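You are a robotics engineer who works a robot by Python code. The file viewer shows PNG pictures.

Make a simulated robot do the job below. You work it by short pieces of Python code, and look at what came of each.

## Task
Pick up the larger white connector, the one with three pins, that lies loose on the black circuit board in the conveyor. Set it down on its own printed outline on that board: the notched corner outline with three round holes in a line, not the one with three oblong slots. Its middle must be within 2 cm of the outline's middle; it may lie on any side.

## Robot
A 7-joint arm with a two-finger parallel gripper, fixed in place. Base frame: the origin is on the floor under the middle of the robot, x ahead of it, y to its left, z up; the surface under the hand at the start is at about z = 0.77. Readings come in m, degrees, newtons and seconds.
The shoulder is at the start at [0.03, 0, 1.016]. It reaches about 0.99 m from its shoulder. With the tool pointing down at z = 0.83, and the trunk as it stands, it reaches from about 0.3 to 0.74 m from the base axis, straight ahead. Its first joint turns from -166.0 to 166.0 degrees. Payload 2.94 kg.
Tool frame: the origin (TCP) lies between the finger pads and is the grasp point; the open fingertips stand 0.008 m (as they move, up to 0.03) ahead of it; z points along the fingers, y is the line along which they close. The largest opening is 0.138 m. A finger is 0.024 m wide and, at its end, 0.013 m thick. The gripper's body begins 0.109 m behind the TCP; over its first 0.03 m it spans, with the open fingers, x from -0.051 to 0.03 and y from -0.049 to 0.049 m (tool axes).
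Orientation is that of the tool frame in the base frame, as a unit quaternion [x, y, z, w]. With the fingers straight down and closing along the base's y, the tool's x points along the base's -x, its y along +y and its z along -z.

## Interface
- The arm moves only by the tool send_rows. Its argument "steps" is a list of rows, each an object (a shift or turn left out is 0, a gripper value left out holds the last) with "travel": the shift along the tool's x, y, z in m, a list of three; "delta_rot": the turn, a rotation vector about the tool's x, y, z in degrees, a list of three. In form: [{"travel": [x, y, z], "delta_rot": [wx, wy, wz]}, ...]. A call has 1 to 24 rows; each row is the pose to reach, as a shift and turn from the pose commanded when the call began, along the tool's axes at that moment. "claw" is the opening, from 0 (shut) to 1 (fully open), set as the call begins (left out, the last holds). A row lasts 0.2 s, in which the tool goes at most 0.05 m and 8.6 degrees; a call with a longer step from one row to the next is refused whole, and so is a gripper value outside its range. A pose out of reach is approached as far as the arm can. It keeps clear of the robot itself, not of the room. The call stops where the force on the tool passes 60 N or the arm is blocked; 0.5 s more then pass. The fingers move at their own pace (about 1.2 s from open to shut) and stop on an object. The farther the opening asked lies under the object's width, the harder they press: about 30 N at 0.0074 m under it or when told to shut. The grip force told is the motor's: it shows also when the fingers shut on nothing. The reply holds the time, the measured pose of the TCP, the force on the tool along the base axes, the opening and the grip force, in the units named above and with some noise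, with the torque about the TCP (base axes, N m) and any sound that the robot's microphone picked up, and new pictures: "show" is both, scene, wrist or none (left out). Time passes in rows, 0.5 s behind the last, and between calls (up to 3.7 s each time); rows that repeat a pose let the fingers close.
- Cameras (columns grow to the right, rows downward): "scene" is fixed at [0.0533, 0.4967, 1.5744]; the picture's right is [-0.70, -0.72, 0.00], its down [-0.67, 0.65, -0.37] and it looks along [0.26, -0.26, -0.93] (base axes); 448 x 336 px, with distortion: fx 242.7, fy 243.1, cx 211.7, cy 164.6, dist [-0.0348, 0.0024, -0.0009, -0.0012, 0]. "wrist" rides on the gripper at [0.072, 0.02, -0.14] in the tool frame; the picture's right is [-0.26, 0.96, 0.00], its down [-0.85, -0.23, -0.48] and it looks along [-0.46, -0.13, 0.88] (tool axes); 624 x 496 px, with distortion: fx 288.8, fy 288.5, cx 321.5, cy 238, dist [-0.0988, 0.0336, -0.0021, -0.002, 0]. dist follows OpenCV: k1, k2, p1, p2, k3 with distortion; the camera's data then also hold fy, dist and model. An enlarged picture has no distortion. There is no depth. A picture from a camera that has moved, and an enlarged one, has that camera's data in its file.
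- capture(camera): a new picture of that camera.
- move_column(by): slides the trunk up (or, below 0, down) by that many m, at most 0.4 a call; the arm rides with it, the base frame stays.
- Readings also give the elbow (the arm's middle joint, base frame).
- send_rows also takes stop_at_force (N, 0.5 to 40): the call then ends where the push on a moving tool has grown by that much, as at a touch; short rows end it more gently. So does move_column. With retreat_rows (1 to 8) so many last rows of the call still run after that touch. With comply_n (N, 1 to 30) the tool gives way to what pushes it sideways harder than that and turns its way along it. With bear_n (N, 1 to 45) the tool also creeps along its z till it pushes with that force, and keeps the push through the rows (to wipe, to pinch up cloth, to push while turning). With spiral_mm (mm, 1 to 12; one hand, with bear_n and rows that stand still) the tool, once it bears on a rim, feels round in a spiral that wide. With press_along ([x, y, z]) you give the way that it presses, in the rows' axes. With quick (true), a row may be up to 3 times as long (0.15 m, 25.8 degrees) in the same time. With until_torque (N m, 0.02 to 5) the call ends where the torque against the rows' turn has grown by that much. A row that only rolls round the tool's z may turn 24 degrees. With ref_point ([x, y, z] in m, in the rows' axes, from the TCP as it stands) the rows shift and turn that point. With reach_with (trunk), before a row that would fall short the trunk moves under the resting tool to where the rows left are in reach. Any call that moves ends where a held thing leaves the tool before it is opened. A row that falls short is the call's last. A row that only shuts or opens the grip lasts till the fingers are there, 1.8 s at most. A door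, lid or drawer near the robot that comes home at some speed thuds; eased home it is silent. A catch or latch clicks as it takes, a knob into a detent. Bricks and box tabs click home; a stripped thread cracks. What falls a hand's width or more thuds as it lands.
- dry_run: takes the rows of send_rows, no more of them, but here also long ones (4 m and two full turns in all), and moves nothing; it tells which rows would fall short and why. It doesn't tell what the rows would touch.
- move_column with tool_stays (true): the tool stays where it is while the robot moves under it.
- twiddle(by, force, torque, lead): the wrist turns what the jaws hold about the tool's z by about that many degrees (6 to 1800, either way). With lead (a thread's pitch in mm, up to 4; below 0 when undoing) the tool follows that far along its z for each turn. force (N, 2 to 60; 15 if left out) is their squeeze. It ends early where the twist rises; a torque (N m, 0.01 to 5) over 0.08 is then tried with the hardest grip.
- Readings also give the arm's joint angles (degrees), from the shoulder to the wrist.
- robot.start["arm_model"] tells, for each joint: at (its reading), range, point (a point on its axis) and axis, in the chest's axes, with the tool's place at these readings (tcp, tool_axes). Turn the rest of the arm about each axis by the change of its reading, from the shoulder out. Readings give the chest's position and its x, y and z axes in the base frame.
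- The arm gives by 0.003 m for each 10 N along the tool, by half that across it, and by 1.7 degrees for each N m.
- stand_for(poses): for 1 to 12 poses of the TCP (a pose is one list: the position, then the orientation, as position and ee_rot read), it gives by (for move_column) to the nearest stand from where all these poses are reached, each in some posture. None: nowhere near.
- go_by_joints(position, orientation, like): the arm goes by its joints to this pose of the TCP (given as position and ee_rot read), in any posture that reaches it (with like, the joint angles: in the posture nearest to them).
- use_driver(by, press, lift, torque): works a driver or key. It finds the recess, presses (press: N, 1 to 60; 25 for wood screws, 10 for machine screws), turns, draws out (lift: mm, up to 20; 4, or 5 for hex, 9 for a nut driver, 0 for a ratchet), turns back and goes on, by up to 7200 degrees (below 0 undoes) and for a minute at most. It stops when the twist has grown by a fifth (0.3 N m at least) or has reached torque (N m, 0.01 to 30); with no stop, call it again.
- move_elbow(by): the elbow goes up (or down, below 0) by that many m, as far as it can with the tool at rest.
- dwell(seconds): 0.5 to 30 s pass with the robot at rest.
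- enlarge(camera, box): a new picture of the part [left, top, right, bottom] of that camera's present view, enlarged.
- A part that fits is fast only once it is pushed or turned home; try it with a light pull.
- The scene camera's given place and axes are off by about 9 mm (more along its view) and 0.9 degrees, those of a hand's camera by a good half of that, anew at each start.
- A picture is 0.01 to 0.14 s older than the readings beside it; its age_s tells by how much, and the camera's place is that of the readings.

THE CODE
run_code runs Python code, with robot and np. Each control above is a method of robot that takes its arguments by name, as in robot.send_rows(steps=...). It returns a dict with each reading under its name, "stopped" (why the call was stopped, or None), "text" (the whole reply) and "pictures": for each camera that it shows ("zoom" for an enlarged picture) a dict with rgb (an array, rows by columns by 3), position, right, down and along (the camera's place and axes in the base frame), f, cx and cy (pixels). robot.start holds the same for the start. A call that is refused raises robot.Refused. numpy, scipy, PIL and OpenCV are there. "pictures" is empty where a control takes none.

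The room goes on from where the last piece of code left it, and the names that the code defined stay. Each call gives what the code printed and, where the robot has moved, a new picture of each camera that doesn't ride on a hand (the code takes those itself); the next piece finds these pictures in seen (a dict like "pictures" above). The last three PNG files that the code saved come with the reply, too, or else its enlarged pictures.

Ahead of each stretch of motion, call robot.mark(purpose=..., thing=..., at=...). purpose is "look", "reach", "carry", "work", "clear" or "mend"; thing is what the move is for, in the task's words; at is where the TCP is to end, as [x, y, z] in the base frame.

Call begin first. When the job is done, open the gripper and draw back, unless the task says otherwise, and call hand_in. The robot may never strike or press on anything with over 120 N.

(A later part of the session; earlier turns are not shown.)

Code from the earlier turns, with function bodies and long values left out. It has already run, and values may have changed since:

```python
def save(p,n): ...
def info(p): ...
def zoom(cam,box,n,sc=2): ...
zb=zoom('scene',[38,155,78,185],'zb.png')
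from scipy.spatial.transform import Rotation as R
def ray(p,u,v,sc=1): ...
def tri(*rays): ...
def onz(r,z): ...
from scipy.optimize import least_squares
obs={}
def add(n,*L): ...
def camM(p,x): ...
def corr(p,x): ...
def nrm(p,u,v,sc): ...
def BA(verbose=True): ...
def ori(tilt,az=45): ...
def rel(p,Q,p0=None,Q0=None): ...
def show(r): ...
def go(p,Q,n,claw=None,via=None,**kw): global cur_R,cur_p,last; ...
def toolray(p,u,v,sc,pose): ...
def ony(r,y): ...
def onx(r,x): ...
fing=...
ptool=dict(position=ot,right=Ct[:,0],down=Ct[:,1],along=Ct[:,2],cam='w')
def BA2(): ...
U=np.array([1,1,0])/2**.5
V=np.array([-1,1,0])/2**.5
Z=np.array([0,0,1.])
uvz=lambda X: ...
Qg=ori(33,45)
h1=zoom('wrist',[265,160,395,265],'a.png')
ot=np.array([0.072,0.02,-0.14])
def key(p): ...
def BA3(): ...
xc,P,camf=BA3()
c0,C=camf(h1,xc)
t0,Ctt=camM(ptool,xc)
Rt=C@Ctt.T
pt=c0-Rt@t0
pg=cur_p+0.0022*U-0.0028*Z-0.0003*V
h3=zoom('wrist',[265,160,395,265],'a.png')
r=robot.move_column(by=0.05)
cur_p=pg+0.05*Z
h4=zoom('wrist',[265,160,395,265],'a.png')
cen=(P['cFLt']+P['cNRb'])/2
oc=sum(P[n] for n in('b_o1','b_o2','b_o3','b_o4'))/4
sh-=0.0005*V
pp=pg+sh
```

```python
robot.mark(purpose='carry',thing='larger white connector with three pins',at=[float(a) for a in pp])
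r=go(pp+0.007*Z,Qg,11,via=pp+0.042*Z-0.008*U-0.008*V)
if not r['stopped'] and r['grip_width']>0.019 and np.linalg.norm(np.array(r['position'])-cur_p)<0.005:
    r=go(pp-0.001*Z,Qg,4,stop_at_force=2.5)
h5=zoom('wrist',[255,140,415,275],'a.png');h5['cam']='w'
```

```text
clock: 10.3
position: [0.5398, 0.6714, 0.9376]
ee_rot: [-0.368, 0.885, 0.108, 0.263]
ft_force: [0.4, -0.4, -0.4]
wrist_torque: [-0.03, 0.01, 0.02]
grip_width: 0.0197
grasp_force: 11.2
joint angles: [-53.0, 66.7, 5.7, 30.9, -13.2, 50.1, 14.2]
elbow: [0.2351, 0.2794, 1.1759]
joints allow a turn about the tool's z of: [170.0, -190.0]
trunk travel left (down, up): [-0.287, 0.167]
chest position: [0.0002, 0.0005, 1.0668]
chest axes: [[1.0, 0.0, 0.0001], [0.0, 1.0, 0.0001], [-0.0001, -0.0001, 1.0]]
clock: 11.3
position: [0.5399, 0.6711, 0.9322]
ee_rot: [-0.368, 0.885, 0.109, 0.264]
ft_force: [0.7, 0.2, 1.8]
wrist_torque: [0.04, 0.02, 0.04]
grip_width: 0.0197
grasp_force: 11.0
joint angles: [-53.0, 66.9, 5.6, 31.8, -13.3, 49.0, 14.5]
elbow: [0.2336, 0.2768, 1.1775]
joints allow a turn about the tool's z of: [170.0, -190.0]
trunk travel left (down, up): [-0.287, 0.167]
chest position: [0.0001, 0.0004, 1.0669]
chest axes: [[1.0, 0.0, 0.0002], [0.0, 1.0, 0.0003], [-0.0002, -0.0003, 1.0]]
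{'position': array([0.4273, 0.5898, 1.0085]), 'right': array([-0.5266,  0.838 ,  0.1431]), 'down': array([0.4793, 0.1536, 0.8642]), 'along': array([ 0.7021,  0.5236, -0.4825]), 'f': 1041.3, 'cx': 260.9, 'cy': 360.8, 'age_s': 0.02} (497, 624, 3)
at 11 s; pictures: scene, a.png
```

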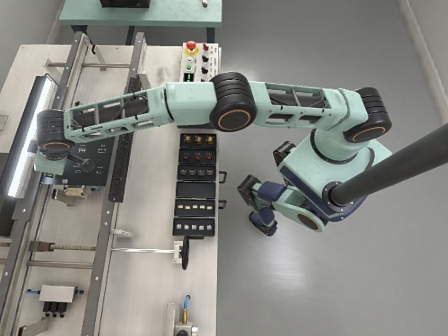

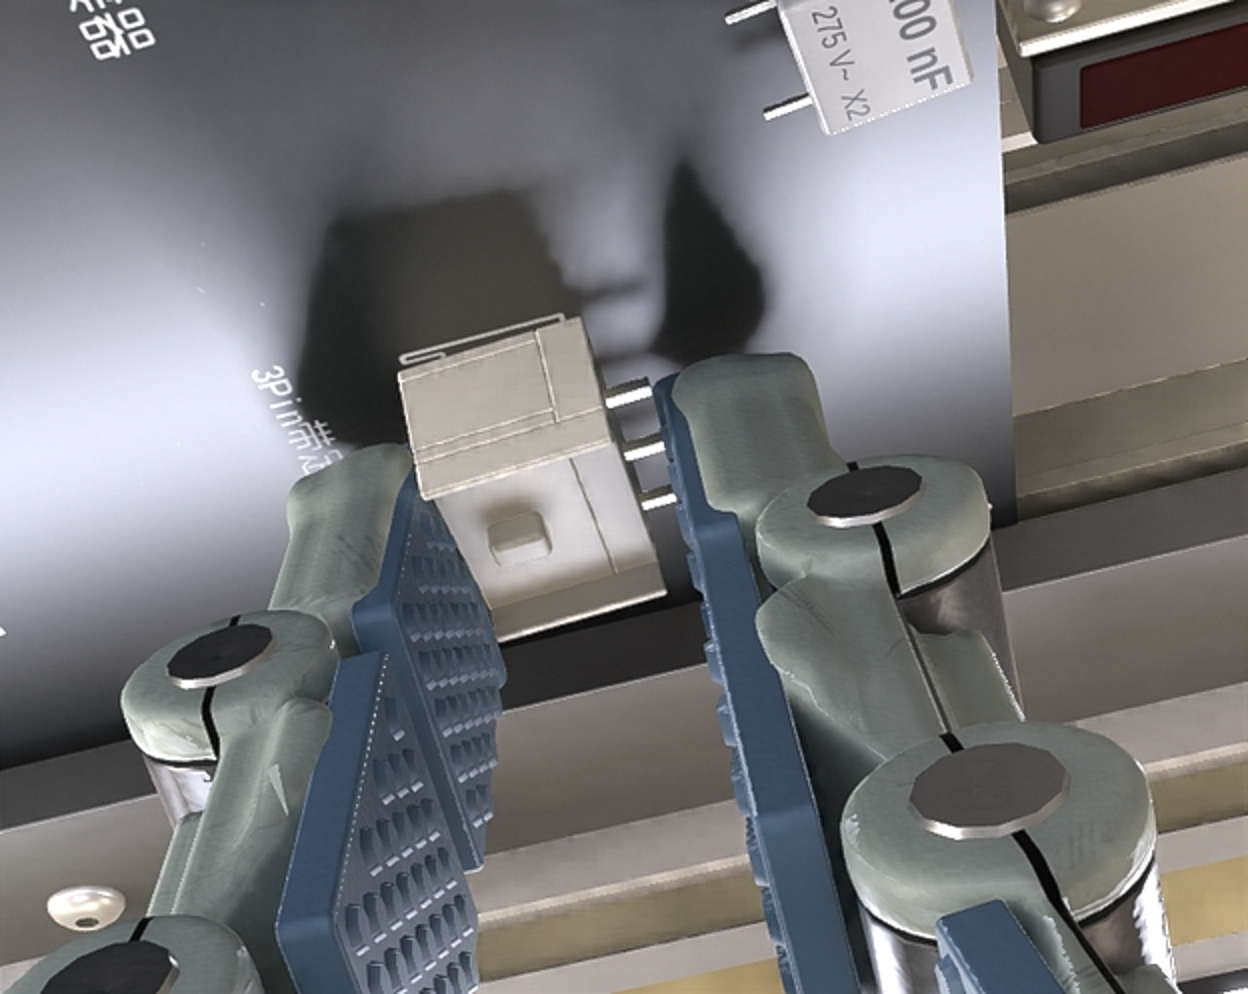

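```python
pe=pp+0.13*Z-0.09*U-0.08*V
robot.mark(purpose='clear',thing='larger white connector with three pins',at=[float(a) for a in pe])
r=robot.send_rows(steps=[{}],claw=0.036/0.138);show(r)
if r['grip_width']>0.032:
    r=go(pe,Qg,11,via=pp+0.09*Z-0.04*U)
e1=zoom('scene',[35,120,125,200],'a.png',3)
e2=zoom('scene',[38,155,78,185],'b.png');e2['cam']='s'
e3=zoom('wrist',[290,60,440,180],'c.png');e3['cam']='w'
```

```text
clock: 12.3
position: [0.5401, 0.6708, 0.932]
ee_rot: [-0.368, 0.886, 0.108, 0.262]
ft_force: [0.3, -0.4, 2.1]
mean force: [0.16, -0.45, 1.67]
wrist_torque: [0.02, -0.01, -0.06]
grip_width: 0.0359
grasp_force: 0.1
joint angles: [-53.0, 67.5, 5.8, 30.4, -13.2, 50.1, 14.2]
elbow: [0.2317, 0.278, 1.1713]
joints allow a turn about the tool's z of: [170.0, -190.0]
trunk travel left (down, up): [-0.287, 0.167]
chest position: [0.0001, 0.0004, 1.0668]
chest axes: [[1.0, 0.0, 0.0001], [0.0, 1.0, 0.0003], [-0.0001, -0.0003, 1.0]]
clock: 14.9
position: [0.5336, 0.55, 1.0618]
ee_rot: [-0.367, 0.886, 0.108, 0.262]
ft_force: [0.1, -0.4, -0.2]
wrist_torque: [0.05, 0.02, 0.0]
grip_width: 0.0366
grasp_force: 0.0
joint angles: [-43.6, 38.1, 8.3, 64.3, -10.1, 45.1, 8.6]
elbow: [0.2072, 0.1745, 1.3262]
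joints allow a turn about the tool's z of: [190.0, -200.0]
trunk travel left (down, up): [-0.287, 0.167]
chest position: [0.0003, 0.0006, 1.0668]
chest axes: [[1.0, 0.0, -0.0001], [0.0, 1.0, 0.0], [0.0001, 0.0, 1.0]]
{'position': array([0.0533, 0.4967, 1.5744]), 'right': array([-0.6979, -0.7162,  0.    ]), 'down': array([-0.6667,  0.6496, -0.3655]), 'along': array([ 0.2618, -0.2551, -0.9308]), 'f': 994.1, 'cx': 769.9, 'cy': 184.8, 'age_s': 0.067} (333, 448, 3)
{'position': array([0.0533, 0.4967, 1.5744]), 'right': array([-0.6979, -0.7162,  0.    ]), 'down': array([-0.6667,  0.6496, -0.3655]), 'along': array([ 0.2618, -0.2551, -0.9308]), 'f': 2612.6, 'cx': 1898.8, 'cy': 106.1, 'age_s': 0.067} (333, 448, 3)
{'position': array([0.4225, 0.4701, 1.1381]), 'right': array([-0.526 ,  0.8386,  0.1415]), 'down': array([0.482 , 0.1567, 0.8621]), 'along': array([ 0.7008,  0.5217, -0.4866]), 'f': 1118.7, 'cx': 133.0, 'cy': 722.2, 'age_s': 0.04} (497, 624, 3)
at 15 s; pictures: scene, a.png, b.png, c.png
```

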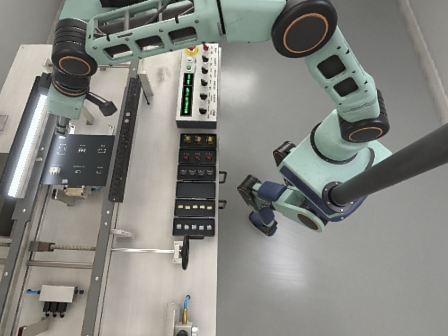

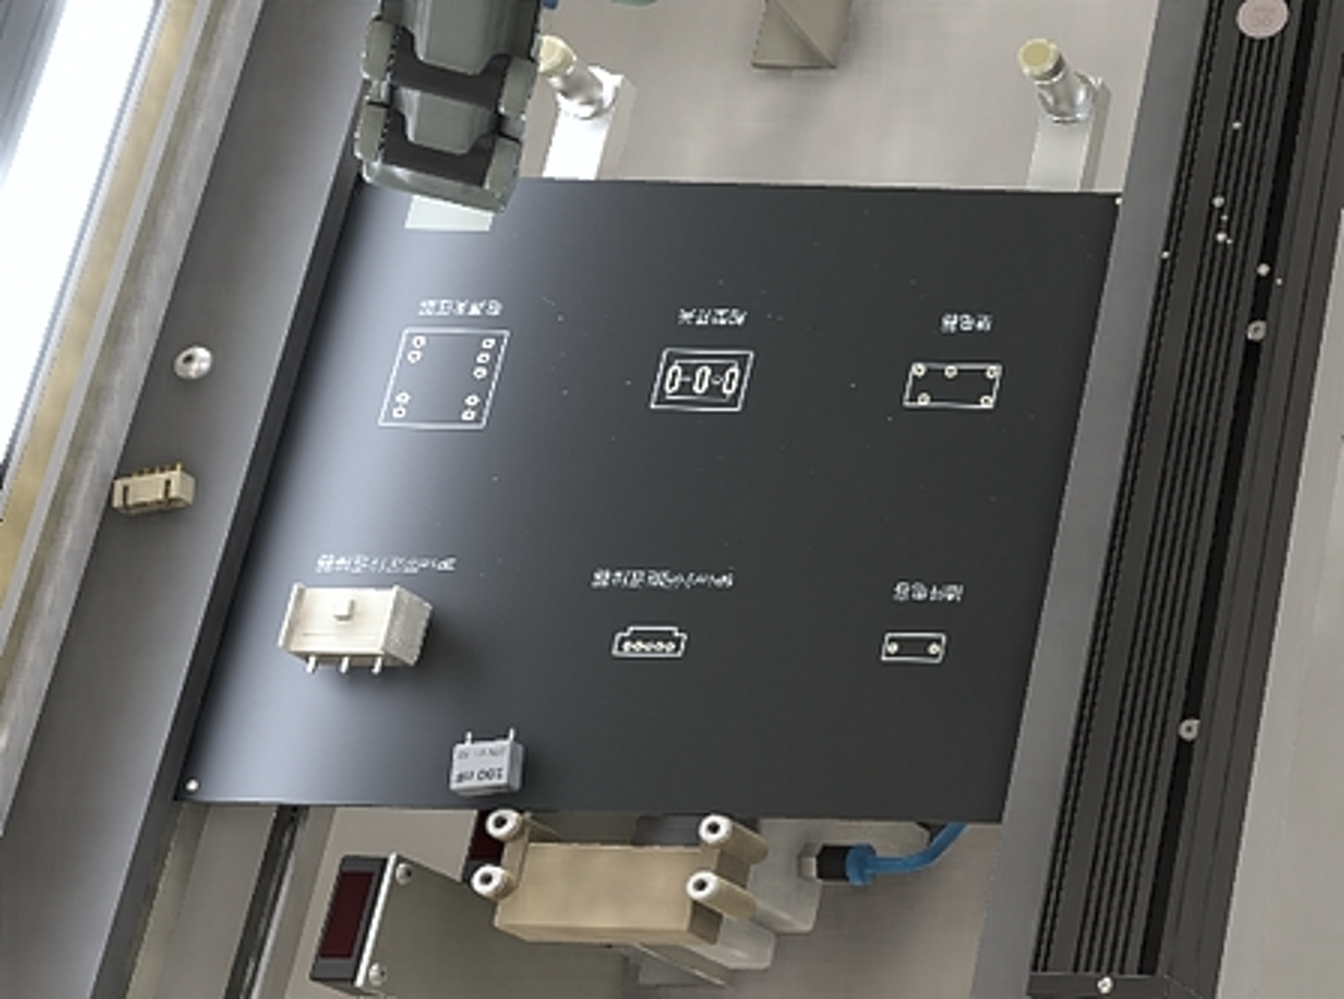

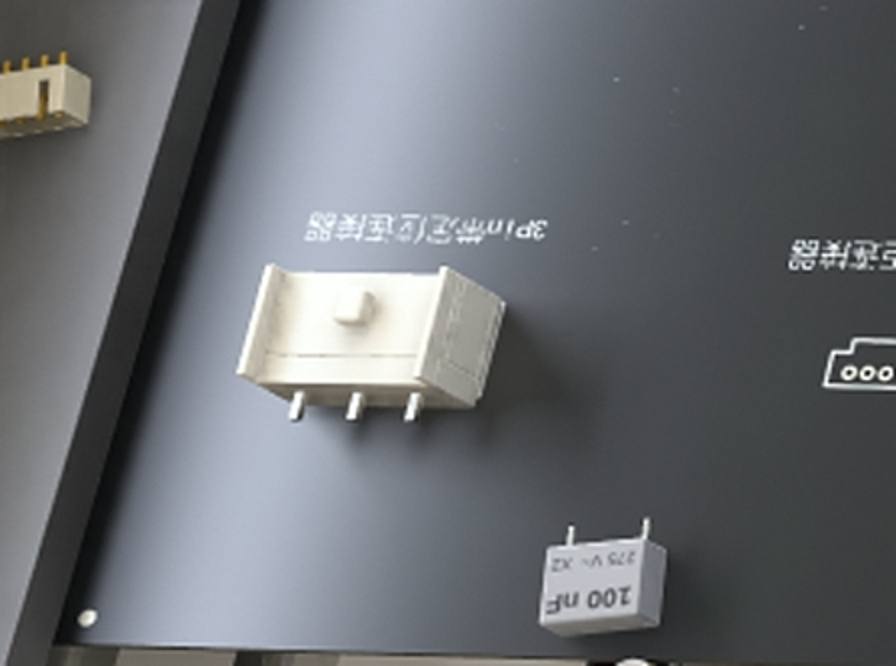

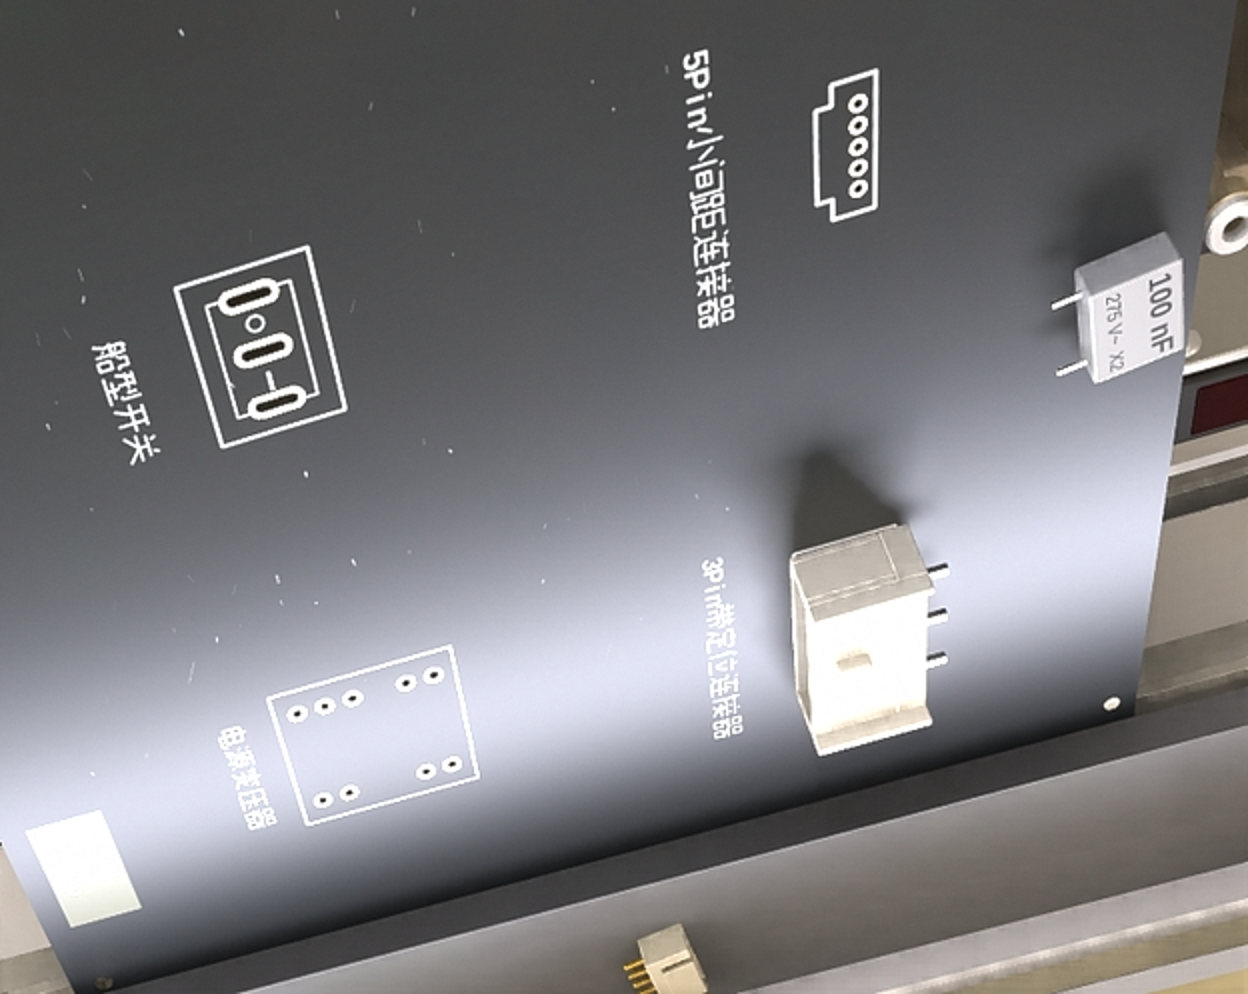

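```python
q=corr(e2,xc);zb_=xc[12]
top=[onz(ray(q,*uv,2),zb_+0.013) for uv in[(268,265),(447,267),(420,378),(238,374)]]
print('offset',np.mean(top,0)[:2]-oc[:2],'board shift',onz(ray(q,87,618,2),zb_)-onz(ray(corr(zb,xc),89,615,2),zb_))
```

```text
offset [-0.001   0.0008] board shift [-0.0002  0.0004  0.    ]
at 15 s; pictures: none, as the robot has not moved
```

Request:
hand_in()

```text
Handed in.
```

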